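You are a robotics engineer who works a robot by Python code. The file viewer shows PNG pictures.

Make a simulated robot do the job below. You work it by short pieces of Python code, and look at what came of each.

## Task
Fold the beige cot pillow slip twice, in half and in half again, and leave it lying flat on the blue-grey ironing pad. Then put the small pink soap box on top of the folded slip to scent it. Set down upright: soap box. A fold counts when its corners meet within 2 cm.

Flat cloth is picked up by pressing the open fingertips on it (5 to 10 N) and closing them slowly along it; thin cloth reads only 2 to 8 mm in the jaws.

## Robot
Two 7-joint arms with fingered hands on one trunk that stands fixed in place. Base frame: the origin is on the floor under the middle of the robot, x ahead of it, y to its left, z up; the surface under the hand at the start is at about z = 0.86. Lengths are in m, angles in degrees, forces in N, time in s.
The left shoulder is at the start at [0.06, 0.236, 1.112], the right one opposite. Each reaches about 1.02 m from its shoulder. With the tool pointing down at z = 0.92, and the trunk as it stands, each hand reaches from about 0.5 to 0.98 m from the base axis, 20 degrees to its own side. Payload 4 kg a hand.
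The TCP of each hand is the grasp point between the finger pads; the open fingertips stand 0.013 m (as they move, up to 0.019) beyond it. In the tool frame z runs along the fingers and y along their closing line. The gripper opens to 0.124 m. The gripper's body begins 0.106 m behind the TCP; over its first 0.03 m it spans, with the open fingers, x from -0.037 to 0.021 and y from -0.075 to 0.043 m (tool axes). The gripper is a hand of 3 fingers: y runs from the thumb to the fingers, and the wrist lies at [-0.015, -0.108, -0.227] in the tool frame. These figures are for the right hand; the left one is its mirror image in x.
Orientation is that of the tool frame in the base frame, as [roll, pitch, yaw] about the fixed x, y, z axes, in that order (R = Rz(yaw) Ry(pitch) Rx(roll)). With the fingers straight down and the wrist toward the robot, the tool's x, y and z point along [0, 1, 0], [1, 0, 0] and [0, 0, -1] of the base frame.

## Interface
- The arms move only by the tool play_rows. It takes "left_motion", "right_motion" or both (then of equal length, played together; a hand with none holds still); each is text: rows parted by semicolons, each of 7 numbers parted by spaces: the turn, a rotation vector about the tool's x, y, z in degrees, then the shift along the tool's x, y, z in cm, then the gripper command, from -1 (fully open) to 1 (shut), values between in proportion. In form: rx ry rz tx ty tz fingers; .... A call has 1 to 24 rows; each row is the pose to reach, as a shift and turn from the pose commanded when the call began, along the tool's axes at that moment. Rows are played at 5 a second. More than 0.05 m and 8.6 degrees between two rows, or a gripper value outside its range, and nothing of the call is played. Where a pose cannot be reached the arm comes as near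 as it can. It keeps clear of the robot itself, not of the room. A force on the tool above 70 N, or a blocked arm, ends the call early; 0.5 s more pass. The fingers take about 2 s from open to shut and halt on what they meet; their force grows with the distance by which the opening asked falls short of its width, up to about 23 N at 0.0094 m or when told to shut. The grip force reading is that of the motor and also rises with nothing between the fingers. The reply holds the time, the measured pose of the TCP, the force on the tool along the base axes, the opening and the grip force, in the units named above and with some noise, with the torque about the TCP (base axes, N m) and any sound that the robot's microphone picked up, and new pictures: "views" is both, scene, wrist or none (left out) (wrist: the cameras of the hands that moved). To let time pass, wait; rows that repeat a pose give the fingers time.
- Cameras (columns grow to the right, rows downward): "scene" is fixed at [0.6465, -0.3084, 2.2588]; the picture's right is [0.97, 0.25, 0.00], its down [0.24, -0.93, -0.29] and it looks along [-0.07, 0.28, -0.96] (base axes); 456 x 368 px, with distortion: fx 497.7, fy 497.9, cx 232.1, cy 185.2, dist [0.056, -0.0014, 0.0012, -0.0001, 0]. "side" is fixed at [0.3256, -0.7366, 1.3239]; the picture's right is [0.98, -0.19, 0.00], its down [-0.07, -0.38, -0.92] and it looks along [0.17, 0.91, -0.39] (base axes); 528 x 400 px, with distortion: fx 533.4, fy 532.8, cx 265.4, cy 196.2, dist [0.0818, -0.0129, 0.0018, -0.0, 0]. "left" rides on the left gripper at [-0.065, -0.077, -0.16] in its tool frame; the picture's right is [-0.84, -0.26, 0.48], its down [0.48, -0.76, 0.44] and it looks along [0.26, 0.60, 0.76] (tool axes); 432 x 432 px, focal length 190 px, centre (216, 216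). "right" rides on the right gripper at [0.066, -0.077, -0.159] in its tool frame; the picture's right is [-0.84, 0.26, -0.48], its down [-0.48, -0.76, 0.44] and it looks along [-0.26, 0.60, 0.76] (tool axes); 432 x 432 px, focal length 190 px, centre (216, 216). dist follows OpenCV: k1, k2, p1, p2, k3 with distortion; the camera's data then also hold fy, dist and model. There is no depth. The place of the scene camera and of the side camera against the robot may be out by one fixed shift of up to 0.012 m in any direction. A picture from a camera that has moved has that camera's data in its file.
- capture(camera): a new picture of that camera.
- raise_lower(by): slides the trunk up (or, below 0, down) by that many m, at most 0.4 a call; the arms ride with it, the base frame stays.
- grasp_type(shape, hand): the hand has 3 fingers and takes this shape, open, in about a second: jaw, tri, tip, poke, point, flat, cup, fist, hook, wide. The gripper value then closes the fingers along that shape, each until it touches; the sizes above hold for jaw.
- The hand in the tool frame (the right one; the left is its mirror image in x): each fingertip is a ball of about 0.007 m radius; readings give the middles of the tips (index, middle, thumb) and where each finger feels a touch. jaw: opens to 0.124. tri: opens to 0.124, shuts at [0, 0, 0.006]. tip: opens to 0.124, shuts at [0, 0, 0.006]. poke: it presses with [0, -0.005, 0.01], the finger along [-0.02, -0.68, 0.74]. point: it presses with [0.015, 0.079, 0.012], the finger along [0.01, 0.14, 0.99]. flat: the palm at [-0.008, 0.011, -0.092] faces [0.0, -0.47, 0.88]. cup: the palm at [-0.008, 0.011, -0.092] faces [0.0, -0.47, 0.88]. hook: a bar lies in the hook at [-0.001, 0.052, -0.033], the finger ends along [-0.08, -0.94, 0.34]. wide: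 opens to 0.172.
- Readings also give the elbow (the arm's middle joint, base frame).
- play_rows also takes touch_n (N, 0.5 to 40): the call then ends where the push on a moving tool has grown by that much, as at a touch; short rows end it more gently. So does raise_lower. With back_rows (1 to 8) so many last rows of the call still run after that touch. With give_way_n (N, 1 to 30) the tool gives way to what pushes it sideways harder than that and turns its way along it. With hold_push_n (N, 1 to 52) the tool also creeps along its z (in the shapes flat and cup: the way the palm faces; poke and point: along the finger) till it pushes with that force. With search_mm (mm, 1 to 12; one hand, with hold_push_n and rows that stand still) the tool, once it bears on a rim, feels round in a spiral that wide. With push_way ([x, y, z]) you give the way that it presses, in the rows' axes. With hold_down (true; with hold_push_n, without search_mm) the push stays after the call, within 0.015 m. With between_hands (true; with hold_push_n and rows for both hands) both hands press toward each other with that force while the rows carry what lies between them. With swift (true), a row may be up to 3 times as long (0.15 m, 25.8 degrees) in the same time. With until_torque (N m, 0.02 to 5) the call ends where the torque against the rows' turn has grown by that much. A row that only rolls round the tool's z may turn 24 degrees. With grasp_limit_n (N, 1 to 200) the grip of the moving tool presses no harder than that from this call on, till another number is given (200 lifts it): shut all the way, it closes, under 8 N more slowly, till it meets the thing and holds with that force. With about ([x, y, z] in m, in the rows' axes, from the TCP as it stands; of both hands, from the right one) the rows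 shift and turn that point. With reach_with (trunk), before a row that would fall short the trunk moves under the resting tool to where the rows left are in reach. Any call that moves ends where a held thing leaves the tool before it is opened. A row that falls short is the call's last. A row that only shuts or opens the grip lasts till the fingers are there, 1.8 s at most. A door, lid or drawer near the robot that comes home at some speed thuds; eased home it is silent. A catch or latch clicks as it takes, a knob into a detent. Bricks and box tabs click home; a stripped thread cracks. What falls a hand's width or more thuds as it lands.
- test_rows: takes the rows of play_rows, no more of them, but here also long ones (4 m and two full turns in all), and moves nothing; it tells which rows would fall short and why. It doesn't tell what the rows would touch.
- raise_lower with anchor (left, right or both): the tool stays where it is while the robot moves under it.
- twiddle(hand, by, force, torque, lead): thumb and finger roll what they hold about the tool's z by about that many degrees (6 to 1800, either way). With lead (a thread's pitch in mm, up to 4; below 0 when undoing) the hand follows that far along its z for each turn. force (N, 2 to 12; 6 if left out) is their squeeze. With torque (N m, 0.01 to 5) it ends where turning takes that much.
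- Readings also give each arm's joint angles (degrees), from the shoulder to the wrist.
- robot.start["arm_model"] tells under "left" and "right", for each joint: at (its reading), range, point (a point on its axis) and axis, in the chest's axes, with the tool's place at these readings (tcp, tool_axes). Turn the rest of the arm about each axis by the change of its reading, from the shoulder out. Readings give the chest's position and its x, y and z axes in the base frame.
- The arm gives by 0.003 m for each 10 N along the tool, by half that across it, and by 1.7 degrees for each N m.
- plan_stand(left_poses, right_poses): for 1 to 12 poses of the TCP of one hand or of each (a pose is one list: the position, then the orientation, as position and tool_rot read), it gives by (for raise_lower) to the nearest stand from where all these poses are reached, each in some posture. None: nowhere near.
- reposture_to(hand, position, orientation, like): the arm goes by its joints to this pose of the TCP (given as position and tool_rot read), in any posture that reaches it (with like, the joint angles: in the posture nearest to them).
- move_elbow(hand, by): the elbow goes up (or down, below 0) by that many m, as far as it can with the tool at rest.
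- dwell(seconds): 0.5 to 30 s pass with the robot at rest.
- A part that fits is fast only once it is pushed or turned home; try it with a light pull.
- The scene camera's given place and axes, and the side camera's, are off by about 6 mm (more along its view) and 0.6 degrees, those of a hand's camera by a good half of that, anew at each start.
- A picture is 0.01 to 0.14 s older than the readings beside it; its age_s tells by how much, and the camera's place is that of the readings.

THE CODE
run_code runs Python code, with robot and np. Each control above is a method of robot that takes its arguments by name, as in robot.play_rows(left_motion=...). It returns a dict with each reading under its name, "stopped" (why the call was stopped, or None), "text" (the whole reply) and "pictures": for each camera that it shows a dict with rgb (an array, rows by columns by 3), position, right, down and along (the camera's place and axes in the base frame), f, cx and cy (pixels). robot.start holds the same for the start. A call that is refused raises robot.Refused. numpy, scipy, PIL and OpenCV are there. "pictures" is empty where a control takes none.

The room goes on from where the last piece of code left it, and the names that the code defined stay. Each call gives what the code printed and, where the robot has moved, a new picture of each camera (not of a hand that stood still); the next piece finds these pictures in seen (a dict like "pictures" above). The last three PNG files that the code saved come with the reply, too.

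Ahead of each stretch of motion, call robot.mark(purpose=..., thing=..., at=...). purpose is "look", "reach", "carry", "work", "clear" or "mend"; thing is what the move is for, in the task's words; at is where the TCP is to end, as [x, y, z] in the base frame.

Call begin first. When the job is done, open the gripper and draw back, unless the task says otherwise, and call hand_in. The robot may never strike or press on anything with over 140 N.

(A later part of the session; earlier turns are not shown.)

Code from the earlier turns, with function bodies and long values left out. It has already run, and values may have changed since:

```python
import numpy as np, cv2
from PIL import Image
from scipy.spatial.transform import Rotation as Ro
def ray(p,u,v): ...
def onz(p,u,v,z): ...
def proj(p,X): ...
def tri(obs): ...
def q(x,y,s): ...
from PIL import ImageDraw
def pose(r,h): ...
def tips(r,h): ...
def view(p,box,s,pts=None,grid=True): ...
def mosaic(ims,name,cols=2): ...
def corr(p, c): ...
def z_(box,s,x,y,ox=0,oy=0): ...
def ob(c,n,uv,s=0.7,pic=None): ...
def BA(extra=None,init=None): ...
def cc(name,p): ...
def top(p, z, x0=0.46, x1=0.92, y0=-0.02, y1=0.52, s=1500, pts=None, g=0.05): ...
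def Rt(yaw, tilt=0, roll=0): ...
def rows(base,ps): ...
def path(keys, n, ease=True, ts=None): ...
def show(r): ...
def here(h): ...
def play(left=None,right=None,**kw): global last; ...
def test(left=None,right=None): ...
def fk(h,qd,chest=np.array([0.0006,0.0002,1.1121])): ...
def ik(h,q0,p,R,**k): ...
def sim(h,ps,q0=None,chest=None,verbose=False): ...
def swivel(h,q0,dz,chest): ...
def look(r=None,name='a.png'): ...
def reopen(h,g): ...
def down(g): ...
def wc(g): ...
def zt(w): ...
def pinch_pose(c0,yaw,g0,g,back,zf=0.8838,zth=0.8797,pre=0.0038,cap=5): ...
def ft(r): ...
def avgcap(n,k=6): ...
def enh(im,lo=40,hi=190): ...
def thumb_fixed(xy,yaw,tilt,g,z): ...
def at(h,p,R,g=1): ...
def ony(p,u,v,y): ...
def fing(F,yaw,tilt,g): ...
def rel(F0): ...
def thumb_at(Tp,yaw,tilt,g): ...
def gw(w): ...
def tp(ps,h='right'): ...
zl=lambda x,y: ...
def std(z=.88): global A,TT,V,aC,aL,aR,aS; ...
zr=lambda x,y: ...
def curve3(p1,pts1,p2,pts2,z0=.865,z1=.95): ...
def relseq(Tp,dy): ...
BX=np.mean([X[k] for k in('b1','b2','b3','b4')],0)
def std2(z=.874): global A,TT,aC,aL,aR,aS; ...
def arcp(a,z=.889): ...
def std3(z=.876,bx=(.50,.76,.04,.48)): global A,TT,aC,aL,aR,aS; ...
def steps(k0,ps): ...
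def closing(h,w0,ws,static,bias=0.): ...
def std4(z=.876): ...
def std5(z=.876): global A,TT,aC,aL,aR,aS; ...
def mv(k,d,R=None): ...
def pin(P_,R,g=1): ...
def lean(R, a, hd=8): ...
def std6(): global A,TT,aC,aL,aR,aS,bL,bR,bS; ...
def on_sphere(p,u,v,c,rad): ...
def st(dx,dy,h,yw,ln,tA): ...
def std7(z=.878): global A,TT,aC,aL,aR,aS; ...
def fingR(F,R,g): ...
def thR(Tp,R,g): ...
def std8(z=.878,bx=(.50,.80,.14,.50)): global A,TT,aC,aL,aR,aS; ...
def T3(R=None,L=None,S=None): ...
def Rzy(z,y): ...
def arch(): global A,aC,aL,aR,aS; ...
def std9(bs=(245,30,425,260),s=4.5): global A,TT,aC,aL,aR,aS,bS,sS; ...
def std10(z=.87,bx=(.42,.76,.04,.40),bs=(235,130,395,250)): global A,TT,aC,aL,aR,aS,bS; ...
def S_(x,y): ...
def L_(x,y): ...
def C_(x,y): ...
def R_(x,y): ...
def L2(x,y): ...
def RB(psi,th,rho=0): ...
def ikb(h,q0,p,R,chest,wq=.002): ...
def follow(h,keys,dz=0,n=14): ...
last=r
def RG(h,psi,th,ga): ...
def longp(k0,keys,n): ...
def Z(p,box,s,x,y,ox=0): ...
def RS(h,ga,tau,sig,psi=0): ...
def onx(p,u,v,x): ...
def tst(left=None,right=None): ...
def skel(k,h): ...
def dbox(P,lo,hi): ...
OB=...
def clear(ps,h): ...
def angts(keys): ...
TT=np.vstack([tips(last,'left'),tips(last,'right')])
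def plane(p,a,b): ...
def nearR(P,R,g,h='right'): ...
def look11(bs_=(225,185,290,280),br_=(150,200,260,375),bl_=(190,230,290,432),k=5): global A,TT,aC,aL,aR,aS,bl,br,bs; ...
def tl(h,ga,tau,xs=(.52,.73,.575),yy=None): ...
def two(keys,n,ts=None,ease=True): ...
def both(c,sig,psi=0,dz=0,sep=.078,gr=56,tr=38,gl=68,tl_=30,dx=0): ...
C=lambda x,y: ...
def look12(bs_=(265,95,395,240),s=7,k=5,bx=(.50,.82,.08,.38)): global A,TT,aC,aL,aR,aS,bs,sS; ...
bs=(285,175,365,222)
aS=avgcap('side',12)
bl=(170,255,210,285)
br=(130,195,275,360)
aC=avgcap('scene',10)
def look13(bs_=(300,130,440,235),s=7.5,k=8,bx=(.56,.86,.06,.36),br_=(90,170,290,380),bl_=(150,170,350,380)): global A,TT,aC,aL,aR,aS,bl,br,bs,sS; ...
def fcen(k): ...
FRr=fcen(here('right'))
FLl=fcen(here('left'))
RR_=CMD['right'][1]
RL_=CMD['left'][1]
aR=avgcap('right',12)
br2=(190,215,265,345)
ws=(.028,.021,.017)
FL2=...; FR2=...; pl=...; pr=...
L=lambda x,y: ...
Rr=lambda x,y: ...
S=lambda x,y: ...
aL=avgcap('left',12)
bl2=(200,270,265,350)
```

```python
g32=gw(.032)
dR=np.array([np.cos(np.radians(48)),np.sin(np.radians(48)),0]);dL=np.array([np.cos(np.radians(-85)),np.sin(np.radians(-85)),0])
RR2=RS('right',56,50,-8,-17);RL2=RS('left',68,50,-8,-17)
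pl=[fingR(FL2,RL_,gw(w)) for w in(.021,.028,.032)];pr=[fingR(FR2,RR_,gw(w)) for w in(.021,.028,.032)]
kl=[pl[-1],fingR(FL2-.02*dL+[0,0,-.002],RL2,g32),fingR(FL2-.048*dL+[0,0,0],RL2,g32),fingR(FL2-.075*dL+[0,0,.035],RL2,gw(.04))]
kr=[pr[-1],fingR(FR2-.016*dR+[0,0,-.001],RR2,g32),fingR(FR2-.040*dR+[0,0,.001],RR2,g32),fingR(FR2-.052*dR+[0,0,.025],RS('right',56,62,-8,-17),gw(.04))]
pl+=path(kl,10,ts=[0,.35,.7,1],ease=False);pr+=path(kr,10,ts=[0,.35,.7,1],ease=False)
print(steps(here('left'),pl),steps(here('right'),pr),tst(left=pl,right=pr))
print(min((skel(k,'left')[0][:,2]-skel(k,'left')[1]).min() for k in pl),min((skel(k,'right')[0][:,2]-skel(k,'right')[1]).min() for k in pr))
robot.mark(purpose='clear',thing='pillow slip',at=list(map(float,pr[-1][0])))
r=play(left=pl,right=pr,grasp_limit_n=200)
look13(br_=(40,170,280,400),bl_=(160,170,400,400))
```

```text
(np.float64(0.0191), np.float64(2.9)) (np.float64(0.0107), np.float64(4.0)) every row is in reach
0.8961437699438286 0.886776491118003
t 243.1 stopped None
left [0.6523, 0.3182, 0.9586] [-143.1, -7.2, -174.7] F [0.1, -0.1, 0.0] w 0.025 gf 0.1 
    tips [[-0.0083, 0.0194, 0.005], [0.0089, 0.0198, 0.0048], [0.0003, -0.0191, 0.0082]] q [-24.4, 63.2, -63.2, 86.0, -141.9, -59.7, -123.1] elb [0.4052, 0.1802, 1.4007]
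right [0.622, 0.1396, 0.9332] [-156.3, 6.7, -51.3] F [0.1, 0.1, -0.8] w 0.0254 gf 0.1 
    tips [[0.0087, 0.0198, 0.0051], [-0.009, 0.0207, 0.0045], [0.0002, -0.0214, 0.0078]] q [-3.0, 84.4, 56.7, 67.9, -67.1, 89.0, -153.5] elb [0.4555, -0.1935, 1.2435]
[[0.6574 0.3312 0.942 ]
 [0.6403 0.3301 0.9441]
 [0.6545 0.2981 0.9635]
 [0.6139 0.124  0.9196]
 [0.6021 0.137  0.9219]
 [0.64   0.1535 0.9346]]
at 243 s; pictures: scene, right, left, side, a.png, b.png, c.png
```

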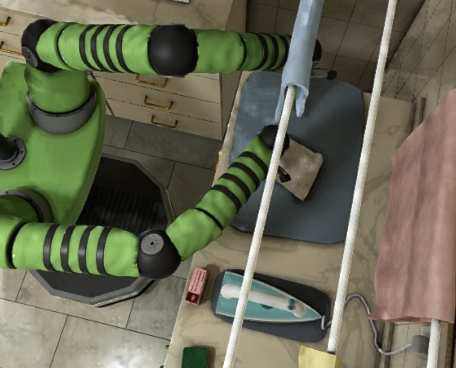

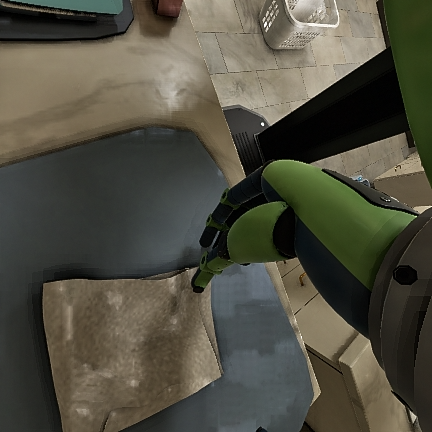

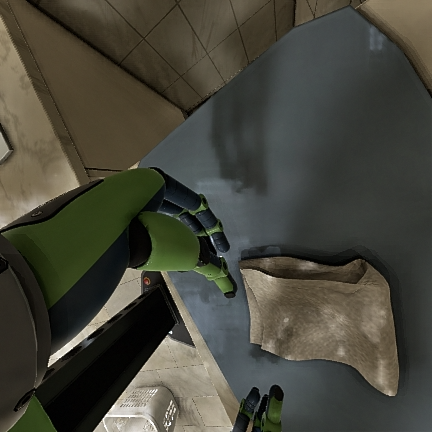

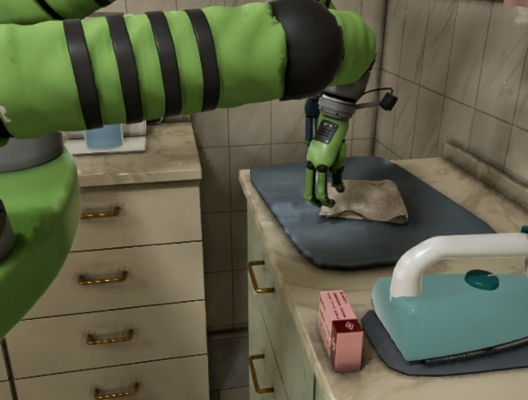

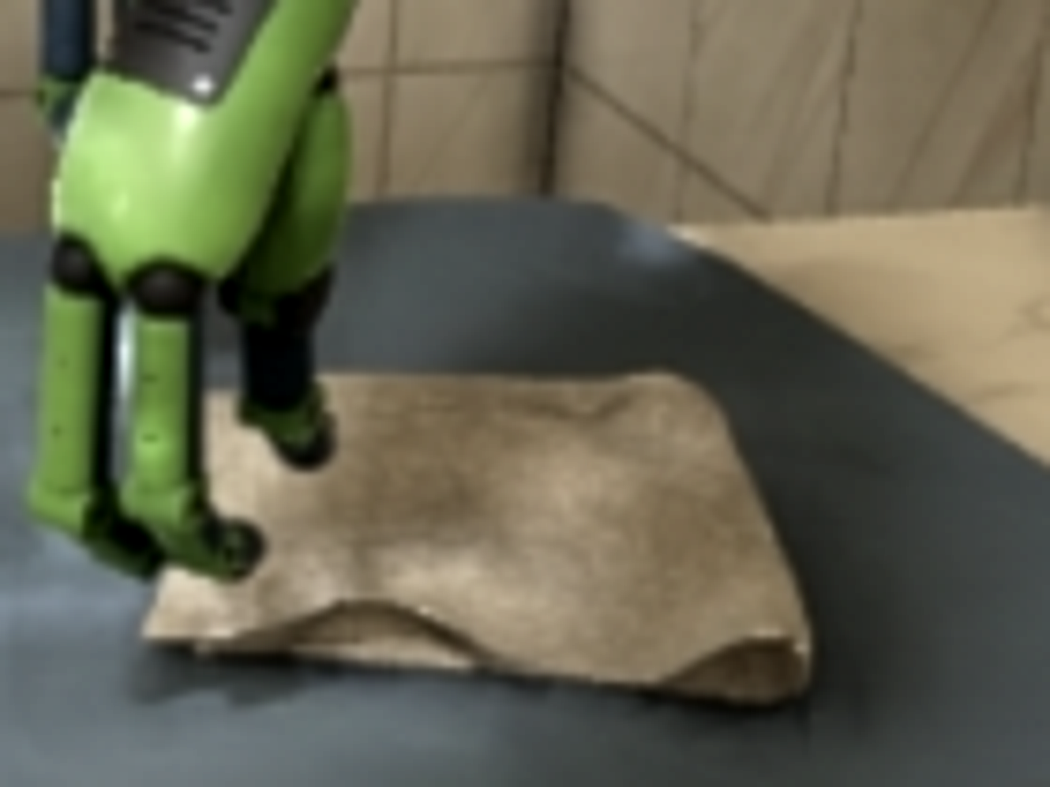

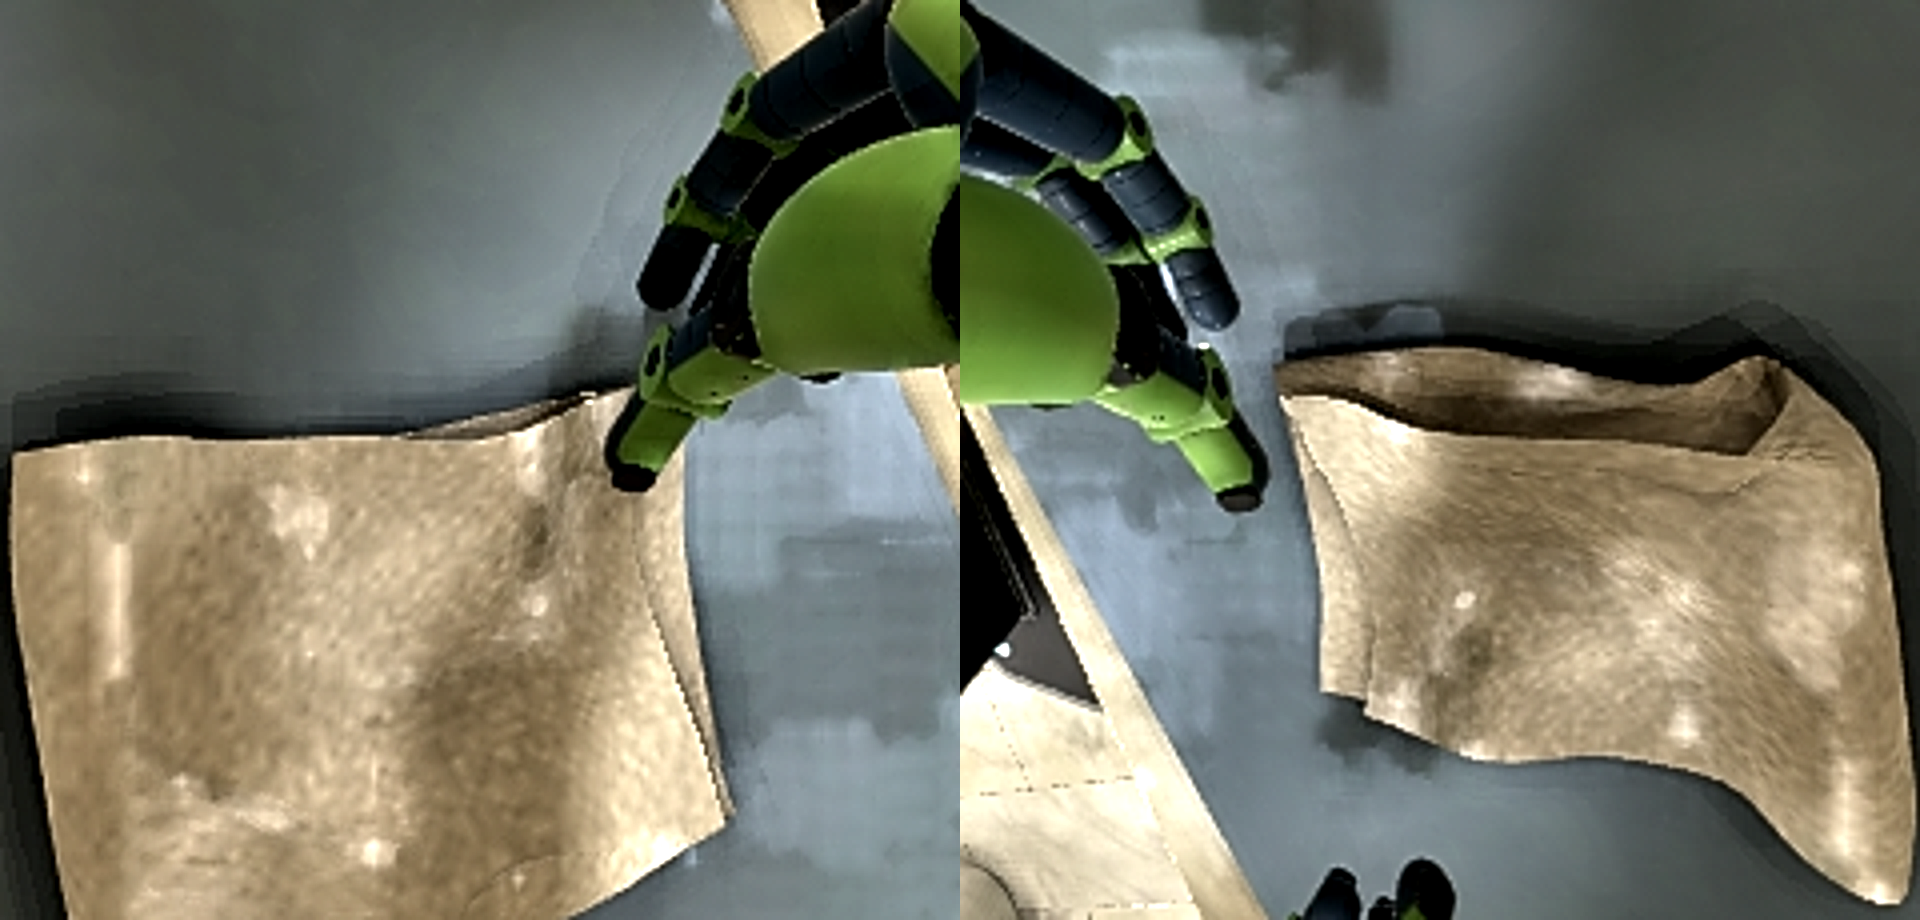

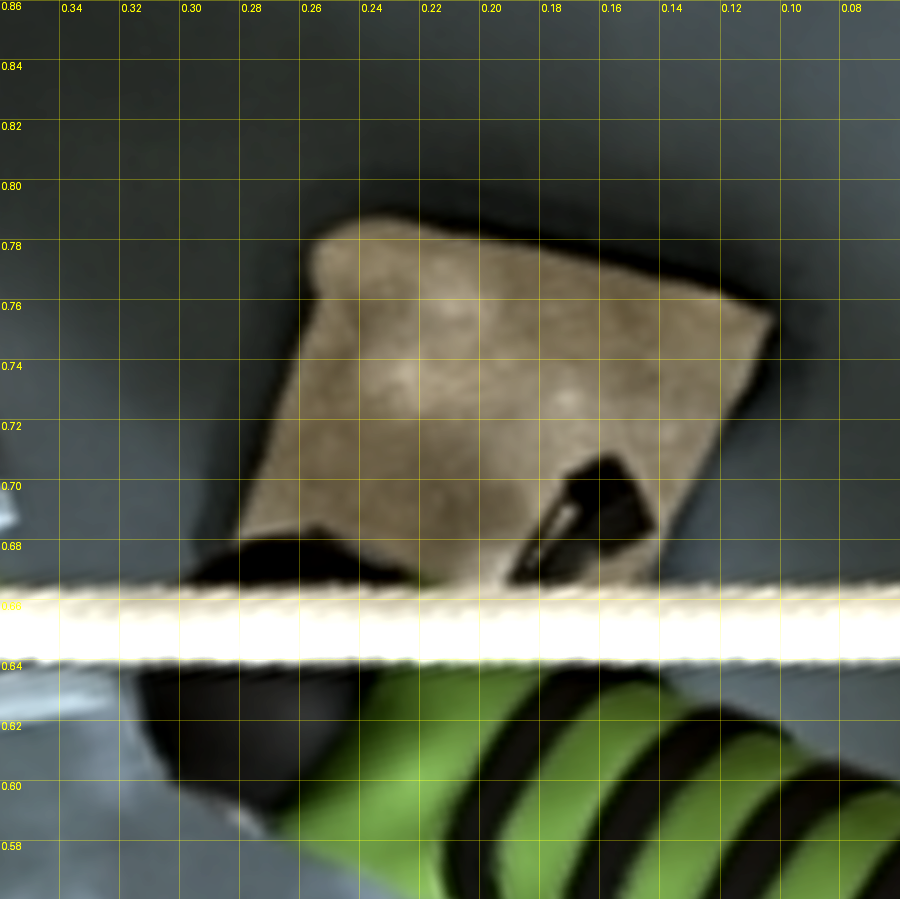

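```python
L=lambda x,y:Z(aL,bl,4,x,y,960);Rr=lambda x,y:Z(aR,br,4,x,y);S=lambda x,y:Z(aS,bs,7.5,x,y)
print('FR',tri([S(140,638),L(1322,690)]));print('NR',tri([S(215,645),L(1365,715)]),tri([S(235,643),L(1365,715)]))
print('arch',tri([S(370,600),L(1490,760)]))
print('RC',tri([Rr(725,826),L(1282,396)]),'LC',tri([Rr(736,812),L(1277,368)]))
print('fold corner free',tri([S(790,638),L(1880,903)]),tri([S(790,638),Rr(50,445)]))
print('fold corner crease',tri([S(665,372),L(1770,362)]),tri([S(665,372),L(1800,465)]),tri([S(700,390),L(1870,455)]))
aS=avgcap('side',14);aL=avgcap('left',10)
bs2=(312,198,372,228);bl2=(238,325,288,370)
enh(view(aS,bs2,18),10,200).save('a.png');enh(view(aL,bl2,18),10,170).save('b.png')
br2=(160,255,225,300);aR=avgcap('right',10);enh(view(aR,br2,15),10,170).save('c.png')
```

```text
FR (array([0.6023, 0.1682, 0.8751]), [0.0012, 0.0012])
NR (array([0.6172, 0.1578, 0.8772]), [0.0008, 0.0008]) (array([0.62  , 0.1578, 0.878 ]), [0.0033, 0.0033])
arch (array([0.6566, 0.1487, 0.8905]), [0.0006, 0.0006])
RC (array([0.6485, 0.2844, 0.8971]), [0.002, 0.002]) LC (array([0.6449, 0.291 , 0.8883]), [0.0003, 0.0003])
fold corner free (array([0.7458, 0.0988, 0.8949]), [0.0011, 0.0011]) (array([0.7476, 0.1006, 0.8942]), [0.0002, 0.0002])
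fold corner crease (array([0.7755, 0.2567, 0.9025]), [0.0033, 0.0033]) (array([0.7685, 0.2356, 0.9117]), [0.0008, 0.0008]) (array([0.7809, 0.233 , 0.9072]), [0.0018, 0.0018])
at 243 s; pictures: a.png, b.png, c.png
```

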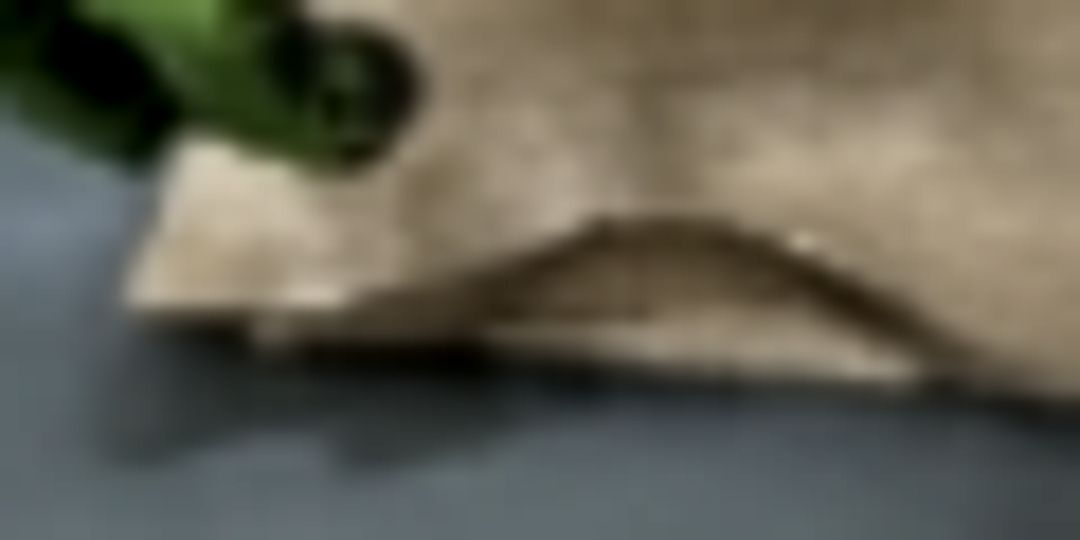

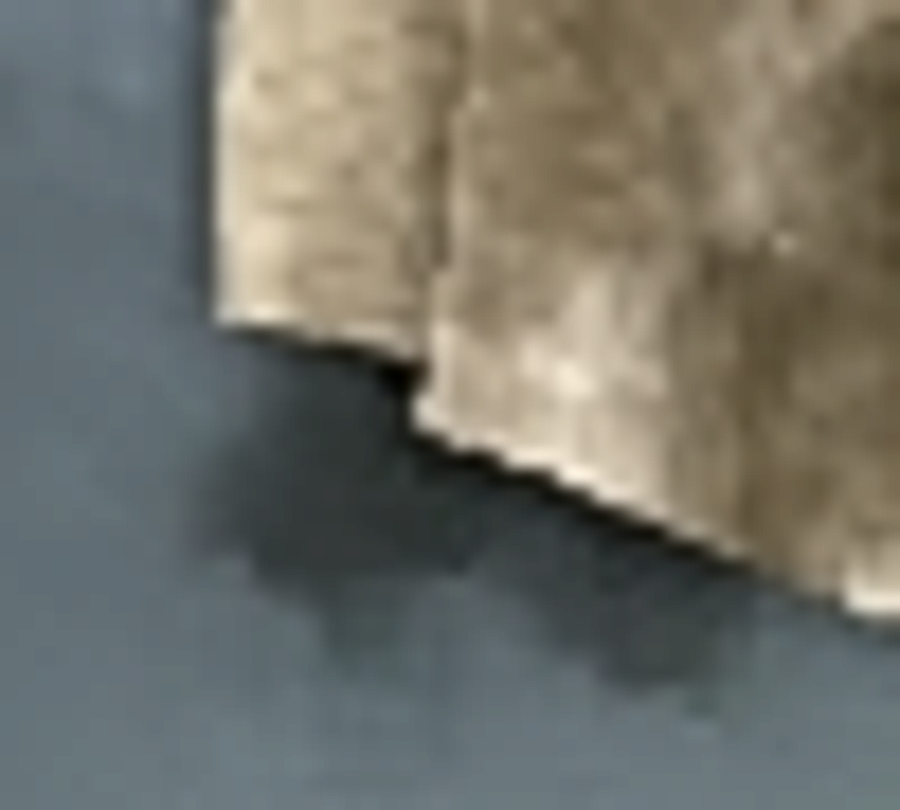

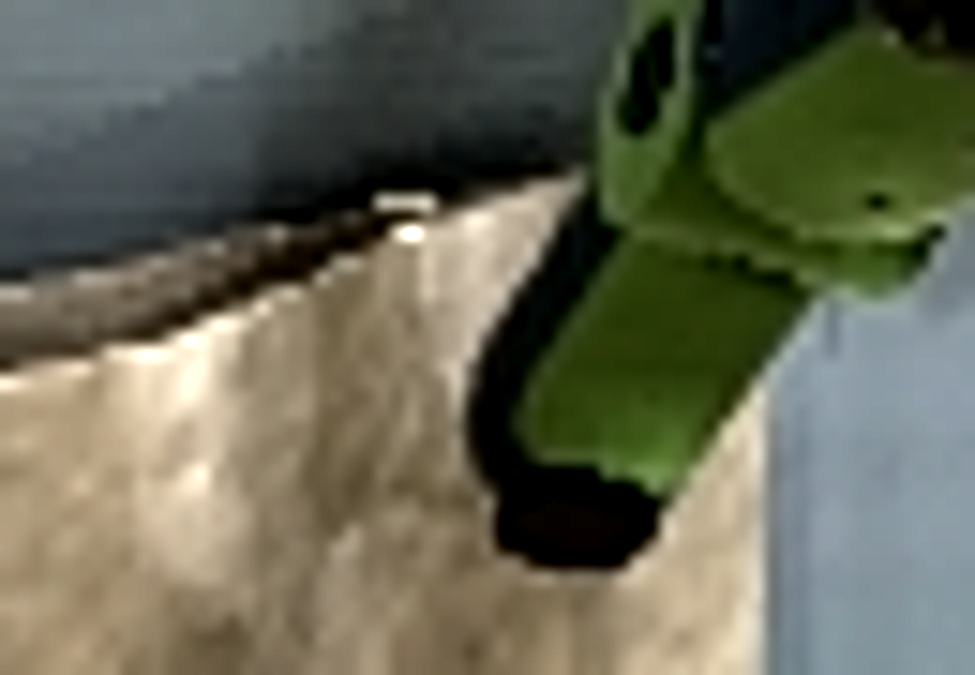

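```python
Lz=lambda x,y:Z(aL,bl2,18,x,y)
for zf,zn in[(.876,.879),(.878,.881),(.880,.883),(.878,.884)]:
    a=onz(*Lz(214,324),zf);b=onz(*Lz(410,424),zn);print(a.round(4),b.round(4),np.linalg.norm(a-b).round(4),np.linalg.norm((a-b)[:2]).round(4))
Sz=lambda x,y:Z(aS,bs2,18,x,y)
print(tri([Sz(122,305),Lz(214,324)]),tri([Sz(290,312),Lz(410,424)]),tri([Sz(330,310),Lz(410,424)]),onz(*Sz(252,343),.8735))
print('N edge',[onz(*Lz(x,y),.883).round(4).tolist() for x,y in[(435,300),(455,150),(470,20)]],'F edge',[onz(*Lz(x,y),.88).round(4).tolist() for x,y in[(215,200),(222,20)]])
print(last['text'])
```

```text
[0.6028 0.1681 0.876 ] [0.6167 0.1599 0.879 ] 0.0165 0.0162
[0.6039 0.1696 0.878 ] [0.6177 0.1615 0.881 ] 0.0163 0.016
[0.605  0.1712 0.88  ] [0.6187 0.1632 0.883 ] 0.0162 0.0159
[0.6039 0.1696 0.878 ] [0.6192 0.164  0.884 ] 0.0174 0.0163
(array([0.6019, 0.1679, 0.8756]), [0.0007, 0.0007]) (array([0.6167, 0.1589, 0.878 ]), [0.0005, 0.0005]) (array([0.6191, 0.1589, 0.8786]), [0.0026, 0.0026]) [0.6138 0.161  0.8735]
N edge [[0.6251, 0.173, 0.883], [0.6319, 0.1847, 0.883], [0.6375, 0.1947, 0.883]] F edge [[0.6097, 0.1815, 0.88], [0.6169, 0.1961, 0.88]]
time_s: 243.1
left_position: [0.6523, 0.3182, 0.9586]
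left_tool_rot: [-143.1, -7.2, -174.7]
left_contact_force: [0.1, -0.1, 0.0]
left_torque: [0.02, -0.03, -0.01]
left_width: 0.025
left_grasp_force: 0.1
left_shape: jaw
left_fingertips: [[-0.0083, 0.0194, 0.005], [0.0089, 0.0198, 0.0048], [0.0003, -0.0191, 0.0082]]
left_joint angles: [-24.4, 63.2, -63.2, 86.0, -141.9, -59.7, -123.1]
left_elbow: [0.4052, 0.1802, 1.4007]
right_position: [0.622, 0.1396, 0.9332]
right_tool_rot: [-156.3, 6.7, -51.3]
right_contact_force: [0.1, 0.1, -0.8]
right_torque: [-0.04, -0.01, 0.0]
right_width: 0.0254
right_grasp_force: 0.1
right_shape: jaw
right_fingertips: [[0.0087, 0.0198, 0.0051], [-0.009, 0.0207, 0.0045], [0.0002, -0.0214, 0.0078]]
right_joint angles: [-3.0, 84.4, 56.7, 67.9, -67.1, 89.0, -153.5]
right_elbow: [0.4555, -0.1935, 1.2435]
left joints allow a turn about the tool's z of: [60.0, -80.0]
right joints allow a turn about the tool's z of: [360.0, -30.0]
trunk travel left (down, up): [-0.575, 0.015]
chest position: [0.0036, 0.0015, 1.2073]
chest axes: [[1.0, -0.0001, -0.003], [0.0001, 1.0, -0.0006], [0.003, 0.0006, 1.0]]
at 243 s; pictures: none, as the robot has not moved
```

```python
from scipy import ndimage as ndi
def warp(p,z,x0,x1,y0,y1,s,dx=0,dy=0):
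    W=int((y1-y0)*s);H=int((x1-x0)*s)
    yy,xx=np.meshgrid(y1-(np.arange(W)+.5)/s,x1-(np.arange(H)+.5)/s)
    Xw=np.stack([xx.ravel()+dx,yy.ravel()+dy,np.full(xx.size,z)],1)
    uv=np.array(proj(p,Xw),np.float32)
    g=p['rgb'].astype(np.float32).mean(2)
    return cv2.remap(g,uv[:,0].reshape(H,W),uv[:,1].reshape(H,W),cv2.INTER_CUBIC,borderValue=0)
def sweep(pa,pb,box,s=1000,zs=np.arange(.868,.925,.001),dxs=(-.002,-.001,0,.001,.002),sig=5):
    def hp(a): a=np.log(np.maximum(a,5));return ndi.gaussian_filter(a,.7)-ndi.gaussian_filter(a,3)
    best=None
    for dx in dxs:
        C=[]
        for z in zs:
            a=hp(warp(pa,z,*box,s));b=hp(warp(pb,z,*box,s,dx=dx))
            a=np.clip(a,-.04,.04);b=np.clip(b,-.04,.04)
            C.append(ndi.gaussian_filter(a*b,sig)/np.sqrt(ndi.gaussian_filter(a*a,sig)*ndi.gaussian_filter(b*b,sig)+1e-12))
        C=np.array(C);q=np.percentile(C.max(0),75);print(dx,round(float(q),3),end='; ')
        if best is None or q>best[0]: best=(q,C,dx)
    C=best[1];return zs[C.argmax(0)],C.max(0)
aL=avgcap('left',16);aR=avgcap('right',16)
box=(.59,.81,.08,.31)
Zm,Q=sweep(aL,aR,box)
def showZ(Zm,Q,box,name,thr=.35):
    h=np.clip((Zm-.871)/.045,0,1);im=cv2.applyColorMap((h*255).astype(np.uint8),cv2.COLORMAP_TURBO)[...,::-1].copy();im[Q<thr]=40
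    im=Image.fromarray(im).resize((im.shape[1]*4,im.shape[0]*4),Image.NEAREST);d=ImageDraw.Draw(im)
    for x in np.arange(np.ceil(box[0]/.02)*.02,box[1],.02):
        d.text((0,(box[1]-x)*4000),'%.2f'%x,fill=(255,255,255))
        for y in np.arange(np.ceil(box[2]/.02)*.02,box[3],.02):
            i,j=int((box[1]-x)*1000),int((box[3]-y)*1000)
            if 0<=i<Zm.shape[0] and 0<=j<Zm.shape[1] and Q[i,j]>thr: d.text((j*4-5,i*4-5),'%d'%round((Zm[i,j]-.871)*1000),fill=(0,0,0))
    for y in np.arange(np.ceil(box[2]/.02)*.02,box[3],.02): d.text(((box[3]-y)*4000,0),'%.2f'%y,fill=(255,255,255))
    im.save(name)
showZ(Zm,Q,box,'a.png')
```

```text
-0.002 0.49; -0.001 0.517; 0 0.547; 0.001 0.601; 0.002 0.612;
at 243 s; pictures: a.png
```

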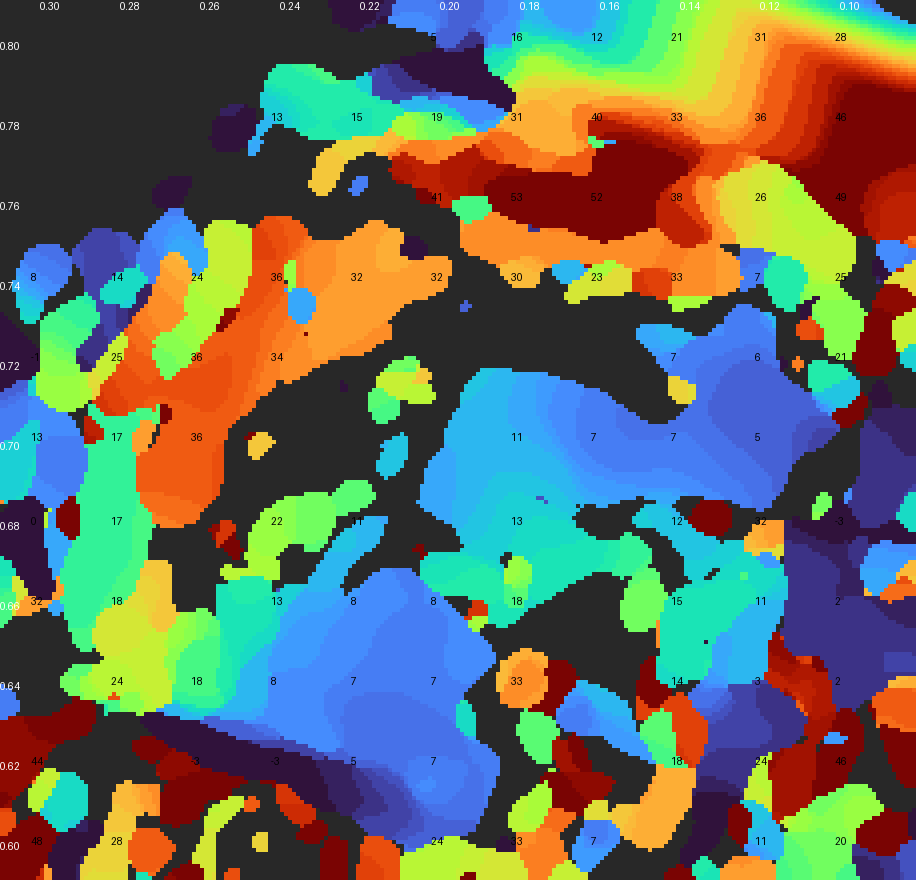

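```python
Rb=Ro.from_euler('z',-2.7,degrees=True).as_matrix()
cor=[np.array(BX)+Rb@[a*.01575,b*.044,c] for a in(-1,1) for b in(-1,1) for c in(0,-.0585)]
mosaic([enh(view(aS,(305,280,380,385),8,cor),10,220),enh(view(aC,(175,255,225,315),12,cor),10,220)],'a.png')
g64=gw(.064);TILT=25
kg=fing([BX[0]+.0157+.007+.006,BX[1]-.0013,.909],-2.7,TILT,g64)
print(tp(kg).round(4))
kpre=(kg[0]+[-.012,0,.055],kg[1],gw(.07))
kr=[here('right'),(np.array([.585,.10,1.0]),Rt(165,-5),gw(.05)),(np.array([.52,-.03,1.03]),Rt(80,10),gw(.06)),(np.array([.50,-.17,1.0]),Rt(15,22),gw(.07)),kpre]
print(angts(kr))
a_=angts(kr);ts=np.r_[0,np.cumsum(a_+6)]/np.sum(a_+6)
pr=path(kr,32,ease=False,ts=ts);print(steps(here('right'),pr))
kL=(np.array([.62,.41,1.01]),RS('left',68,50,0,-8),gw(.05));pl=path([here('left'),kL],16)+[kL]*16
OB['iron']=([.58,-.29,.86],[.9,-.11,1.025]);OB['cloth']=([.6,.09,.86],[.79,.3,.912])
print(clear(pr,'right'))
kplace=fing([.729+.022,.2-.005,.906+.018],-14,TILT,1)
full=longp(here('right'),kr[1:]+[kg,(kg[0]+[-.01,0,.08],kg[1],1),(np.array([.58,.02,1.0]),Rt(-3,TILT),1),(kplace[0]+[0,0,.05],kplace[1],1),kplace],[3,3,3,2,2,2,3,4,2])
print(tst(left=longp(here('left'),[kL],[6])+[kL]*18,right=full))
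follow('right',kr[1:]+[kg,(np.array([.58,.02,1.0]),Rt(-3,TILT),1),kplace])
```

```text
[[ 0.5529 -0.1937  0.909 ]
 [ 0.5521 -0.2106  0.909 ]
 [ 0.4953 -0.1989  0.8804]]
[55.9491 86.0645 65.9788 17.9504]
(np.float64(0.0204), np.float64(7.3))
{'slab': (0.064, 0), 'front': (0.085, 0), 'handle': (0.206, 0), 'pad': (0.053, 0), 'cloth': (0.013, 0), 'box': (0.021, 31), 'iron': (0.026, 31)}
right hand would fall short: row 9, 10, 11, 12, 13, 14, 15, 16, 20, 21, 22, 23, 24 (row 9: joint 4 at its end (1 is at the shoulder); short by 0.007 m and 46.0 degrees; a
   [0.58 0.1  1.  ] [  -1.   81.   58.   64.  -46.   92. -105.] err 0.000 elb [ 0.46 -0.21  1.27] wr [0.67 0.09 1.24]
   [ 0.52 -0.03  1.03] [ 36.  48.  55. 120. -38.  20. -42.] err 0.000 elb [ 0.33 -0.47  1.39] wr [ 0.51 -0.18  1.23]
   [ 0.5  -0.17  1.  ] [-25.  30. -30. 145. -18. -45.  -1.] err 0.313 elb [ 0.28 -0.27  1.54] wr [ 0.37 -0.24  1.18]
   [ 0.51 -0.2   0.96] [-25.  44. -25. 145.  12. -62.  -3.] err 0.349 elb [ 0.34 -0.22  1.49] wr [ 0.35 -0.2   1.12]
   [ 0.52 -0.2   0.9 ] [-37.  65. -39. 145.   8. -76.  21.] err 0.296 elb [ 0.38 -0.09  1.41] wr [ 0.33 -0.21  1.06]
   [0.58 0.02 1.  ] [-66.  57. -35. 127.  45. -41.  -1.] err 0.000 elb [ 0.23 -0.01  1.5 ] wr [0.39 0.02 1.16]
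   [0.74 0.2  0.93] [-53.  85. -26.  67. 100. -41. -54.] err 0.000 elb [0.31 0.06 1.32] wr [0.55 0.23 1.09]
at 243 s; pictures: scene, side, a.png
```

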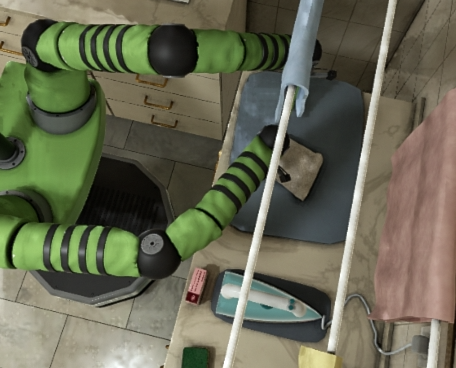

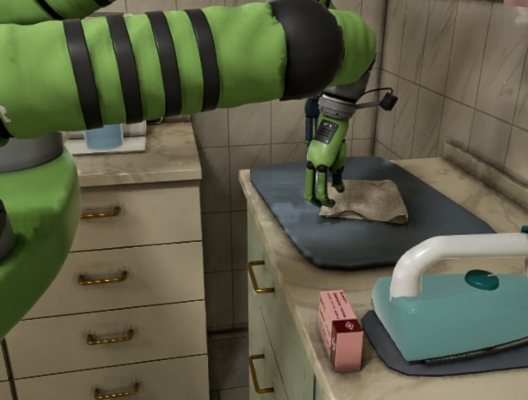

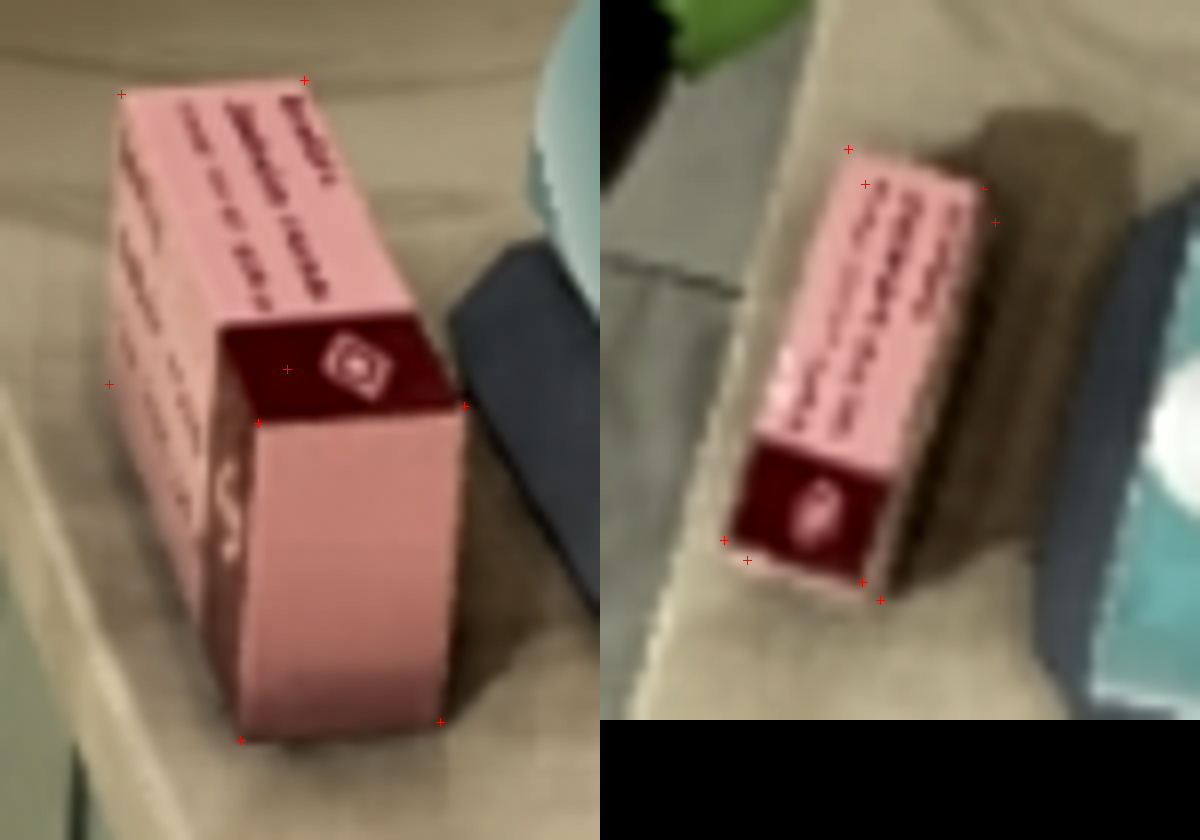

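```python
ZL=lambda h:[here(h)]
def boxkeys(tilt,roll):
    Rg=Rt(-2.7,tilt,roll)
    kg=fingR([BX[0]+.0157+.007+.0065,BX[1]-.0013,.908],Rg,g64)
    ka=[(np.array([.59,.09,.99]),Rt(165,-5,0),gw(.05)),(np.array([.535,-.06,1.01]),Rt(85,6,10),gw(.06)),(np.array([.522,-.19,.985]),Rt(25,12,roll),gw(.07)),(kg[0]+[0,-.004,.04],Rt(2,tilt-2,roll),gw(.07)),kg]
    Rp=Rt(-14,tilt,roll);off=Rg.T@(kg[0]-np.array(BX))
    kp=(np.array([.729,.2,.938])+Rp@off,Rp,1)
    kc=[(kg[0]+[.003,.005,.022],Rg,1),(kg[0]+[.012,.12,.05],Rg,1),(np.array([.63,.08,.985]),Rt(-8,tilt,roll),1),(kp[0]+[-.008,0,.04],Rp,1),kp]
    return ka,kc
for tilt,roll in[(20,25),(18,25),(18,30),(15,25),(15,15)]:
    ka,kc=boxkeys(tilt,roll)
    full=longp(here('right'),ka+kc,[3,3,3,2,2,1,3,3,3,1])
    print((tilt,roll),tst(left=longp(here('left'),[kL],[6])+[kL]*18,right=full),tp(ka[-1]).round(3).tolist())
    sh=np.array([.0636,-.236,1.207]);print('   min wrist dist',min(np.linalg.norm(skel(k,'right')[0][-1]-sh) for k in longp(here('right'),ka+kc,[8]*10)).round(3),clear(longp(here('right'),ka,[8]*5),'right'))
```

```text
(20, 25) right hand would fall short: row 9, 10, 11, 12, 13, 14, 15, 16, 17, 18, 19 (row 9: joint 7 at its end (1 is at the shoulder); short by 0.017 m and 132.0 degrees; another  [[0.552, -0.194, 0.911], [0.554, -0.21, 0.904], [0.493, -0.198, 0.885]]
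   min wrist dist 0.314 {'slab': (0.017, 39), 'front': (0.04, 39), 'handle': (0.203, 0), 'pad': (0.049, 0), 'cloth': (0.009, 0), 'box': (-0.001, 39), 'iron': (-0.001, 23)}
(18, 25) right hand would fall short: row 9, 10, 11, 12, 13, 14, 15, 16, 17, 18, 19 (row 9: joint 7 at its end (1 is at the shoulder); short by 0.017 m and 132.0 degrees; another  [[0.552, -0.194, 0.911], [0.554, -0.21, 0.904], [0.493, -0.198, 0.887]]
   min wrist dist 0.316 {'slab': (0.019, 39), 'front': (0.042, 39), 'handle': (0.203, 0), 'pad': (0.049, 0), 'cloth': (0.009, 0), 'box': (-0.001, 39), 'iron': (-0.001, 23)}
(18, 30) right hand would fall short: row 9, 10, 11, 12, 13, 14, 15, 16, 17, 18, 19, 20 (row 9: joint 7 at its end (1 is at the shoulder); short by 0.017 m and 129.0 degrees; anot [[0.552, -0.195, 0.912], [0.554, -0.209, 0.904], [0.493, -0.198, 0.887]]
   min wrist dist 0.322 {'slab': (0.019, 39), 'front': (0.042, 39), 'handle': (0.203, 0), 'pad': (0.049, 0), 'cloth': (0.009, 0), 'box': (-0.001, 39), 'iron': (-0.003, 23)}
(15, 25) right hand would fall short: row 9, 10, 11, 12, 13, 14, 15, 16, 17, 18, 19 (row 9: joint 7 at its end (1 is at the shoulder); short by 0.017 m and 132.0 degrees; another  [[0.552, -0.194, 0.911], [0.554, -0.21, 0.904], [0.492, -0.198, 0.89]]
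   min wrist dist 0.321 {'slab': (0.022, 39), 'front': (0.045, 39), 'handle': (0.203, 0), 'pad': (0.049, 0), 'cloth': (0.009, 0), 'box': (-0.001, 39), 'iron': (-0.001, 24)}
(15, 15) right hand would fall short: row 9, 10, 11, 12, 13, 14, 15, 16, 17, 18, 19, 20, 21, 22, 23, 24 (row 9: joint 7 at its end (1 is at the shoulder); short by 0.017 m and 134 [[0.553, -0.194, 0.91], [0.553, -0.21, 0.906], [0.492, -0.198, 0.89]]
   min wrist dist 0.313 {'slab': (0.022, 39), 'front': (0.045, 39), 'handle': (0.203, 0), 'pad': (0.049, 0), 'cloth': (0.009, 0), 'box': (-0.001, 39), 'iron': (0.002, 24)}
at 243 s; pictures: scene, side
```

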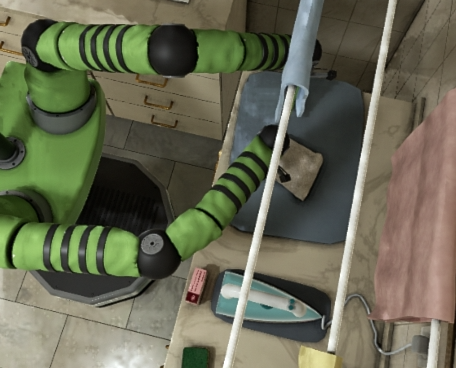

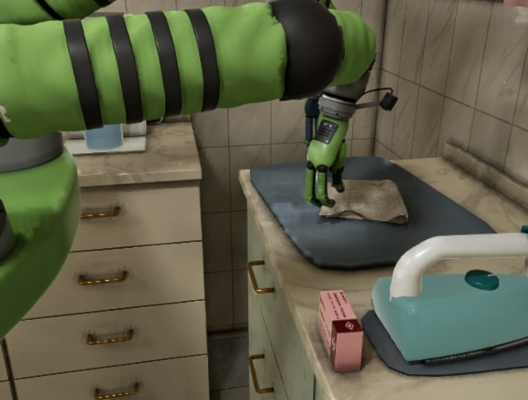

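```python
def boxkeys(tilt,roll,hd,mid):
    Rg=Rt(-2.7,tilt,roll)
    kg=fingR([BX[0]+.0157+.007+.0065,BX[1]-.0013,.908],Rg,g64)
    ka=mid+[(kg[0]+[-.006,.012,.045],Rt(-2.7,tilt,roll),gw(.068)),kg]
    Rp=Rt(hd,tilt,roll);off=Rg.T@(kg[0]-np.array(BX))
    kp=(np.array([.729,.2,.938])+Rp@off,Rp,1)
    kc=[(kg[0]+[.0,.01,.025],Rg,1),(kg[0]+[.015,.12,.05],Rt(hd/4,tilt,roll),1),(np.array([.63,.08,.985]),Rt(hd*.7,tilt,roll),1),(kp[0]+[-.008,0,.04],Rp,1),kp]
    return ka,kc
for tilt,roll,hd in[(20,-20,76),(20,-15,-14),(20,-12,0),(22,-25,76)]:
  for nm,mid in dict(A=[(np.array([.60,.10,.99]),Rt(165,-5,0),gw(.05)),(np.array([.585,.02,1.02]),Rt(80,10,-5),gw(.06)),(np.array([.54,-.08,1.0]),Rt(10,tilt,roll),gw(.068))],
                     B=[(np.array([.62,.10,1.0]),Rt(150,-5,0),gw(.05)),(np.array([.61,.06,1.02]),Rt(60,10,-5),gw(.06)),(np.array([.56,-.05,1.0]),Rt(-3,tilt,roll),gw(.068))]).items():
    ka,kc=boxkeys(tilt,roll,hd,mid)
    full=longp(here('right'),ka+kc,[3,3,3,3,1,1,3,3,3,1])
    print((tilt,roll,hd,nm),tst(left=longp(here('left'),[kL],[6])+[kL]*18,right=full))
    print('   min wrist dist',min(np.linalg.norm(skel(k,'right')[0][-1]-sh) for k in longp(here('right'),ka+kc,[8]*10)).round(3),clear(longp(here('right'),ka,[8]*5),'right')['iron'])
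```

```text
(20, -20, 76, 'A') right hand would fall short: row 8, 9, 18, 19, 20, 21, 22, 23, 24 (row 8: joint 5, 7 at its end (1 is at the shoulder); short by 0.004 m and 20.0 degrees; another posture
   min wrist dist 0.318 (0.001, 25)
(20, -20, 76, 'B') right hand would fall short: row 18, 19, 20, 21, 22, 23, 24 (row 18: joint 5, 7 at its end (1 is at the shoulder); short by 0.041 m and 9.0 degrees; another posture of th
   min wrist dist 0.318 (-0.007, 26)
(20, -15, -14, 'A') right hand would fall short: row 8, 9, 19, 20, 21, 22, 23, 24 (row 8: joint 5, 7 at its end (1 is at the shoulder); short by 0.004 m and 23.0 degrees; another posture of 
   min wrist dist 0.307 (0.001, 25)
(20, -15, -14, 'B') right hand would fall short: row 18, 19, 20, 21, 22, 23, 24 (row 18: the arm would meet the other arm; short by 0.008 m and 0.0 degrees; another posture of the arm reache
   min wrist dist 0.307 (-0.008, 26)
(20, -12, 0, 'A') right hand would fall short: row 8, 9, 20, 21, 22, 23, 24 (row 8: joint 5, 7 at its end (1 is at the shoulder); short by 0.004 m and 25.0 degrees; another posture of the 
   min wrist dist 0.302 (0.0, 25)
(20, -12, 0, 'B') right hand would fall short: row 8, 20, 21, 22, 23, 24 (row 8: joint 5, 7 at its end (1 is at the shoulder); short by 0.003 m and 4.0 degrees; another posture of the arm 
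   min wrist dist 0.302 (-0.008, 26)
(22, -25, 76, 'A') right hand would fall short: row 8, 9, 18, 19, 20, 21, 22, 23, 24 (row 8: joint 5, 7 at its end (1 is at the shoulder); short by 0.003 m and 17.0 degrees; another posture
   min wrist dist 0.328 (0.003, 25)
(22, -25, 76, 'B') right hand would fall short: row 8, 9, 10, 11, 12, 13, 14, 15, 16, 17, 18, 19 (row 8: the arm would meet the other arm; short by 0.008 m and 65.0 degrees; another posture
   min wrist dist 0.328 (-0.005, 26)
at 243 s; pictures: scene, side
```

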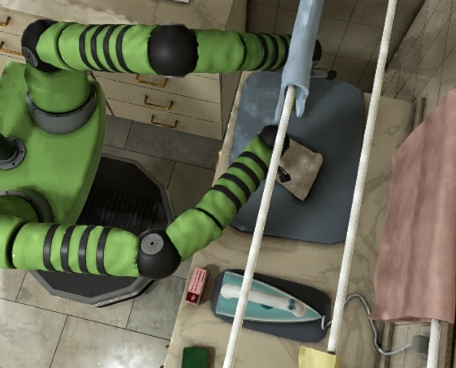

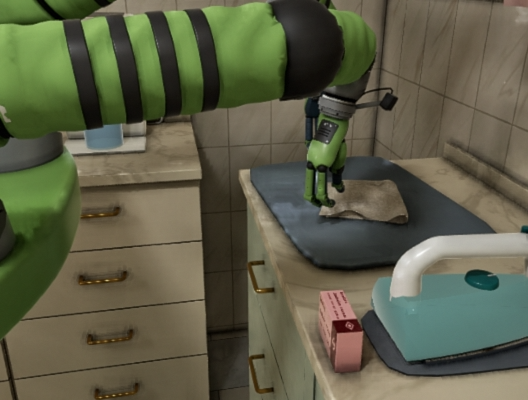

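```python
from PIL import Image
aS=avgcap('side',4);aC=avgcap('scene',4)
Image.fromarray(np.clip(aS['rgb'],0,255).astype('uint8')).resize((1056,800),Image.LANCZOS).save('a.png')
Image.fromarray(np.clip(aC['rgb'],0,255).astype('uint8')).resize((1140,920),Image.LANCZOS).save('b.png')
import json
print(robot.start['arm_model'])
```

```text
{'left': {'at': [3.36, -8.39, 3.58, 128.9, -38.08, 25.83, 23.26], 'range': [[-129.0, 129.0], [-84.0, 118.0], [-147.0, 147.0], [2.0, 147.0], [-164.0, 164.0], [-115.0, 115.0], [-172.0, 172.0]], 'point': [[0.0588, 0.1762, -0.1612], [0.0586, 0.2352, 0.0005], [0.041, 0.2746, 0.1116], [0.039, 0.3685, 0.3766], [0.1614, 0.3592, 0.3518], [0.3791, 0.3157, 0.2314], [0.4213, 0.3157, 0.1756]], 'axis': [[-0.0012, 0.3425, 0.9395], [-0.0581, 0.9379, -0.342], [0.1469, -0.3309, -0.9322], [0.0037, 0.9426, -0.334], [-0.862, 0.1723, 0.4767], [0.3155, 0.9184, 0.2386], [-0.603, 0.0, 0.7977]], 'slides': [False, False, False, False, False, False, False], 'tcp': [0.487, 0.3007, 0.0049], 'tool_axes': [[0.0005, 1.0, 0.0004], [1.0, -0.0005, 0.0015], [0.0015, 0.0004, -1.0]]}, 'right': {'at': [-30.97, 15.51, -9.06, 102.2, -43.54, 40.72, 44.45], 'range': [[-129.0, 129.0], [-84.0, 118.0], [-147.0, 147.0], [2.0, 147.0], [-164.0, 164.0], [-115.0, 115.0], [-172.0, 172.0]], 'point': [[0.0588, -0.1769, -0.1614], [0.0586, -0.236, 0.0003], [0.0857, -0.26, 0.1139], [0.1844, -0.2995, 0.3741], [0.2991, -0.2494, 0.3711], [0.5084, -0.1341, 0.2894], [0.5507, -0.1341, 0.2336]], 'axis': [[0.0012, 0.3433, -0.9393], [-0.5149, 0.8054, 0.2937], [0.228, -0.2015, 0.9526], [-0.3784, 0.8831, 0.2774], [0.8287, 0.4567, -0.3236], [-0.5584, 0.7142, -0.4221], [0.6031, 0.0001, -0.7977]], 'slides': [False, False, False, False, False, False, False], 'tcp': [0.6164, -0.1189, 0.0629], 'tool_axes': [[0.0003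, 1.0, 0.0004], [1.0, -0.0003, 0.0016], [0.0016, 0.0004, -1.0]]}}
at 243 s; pictures: a.png, b.png
```

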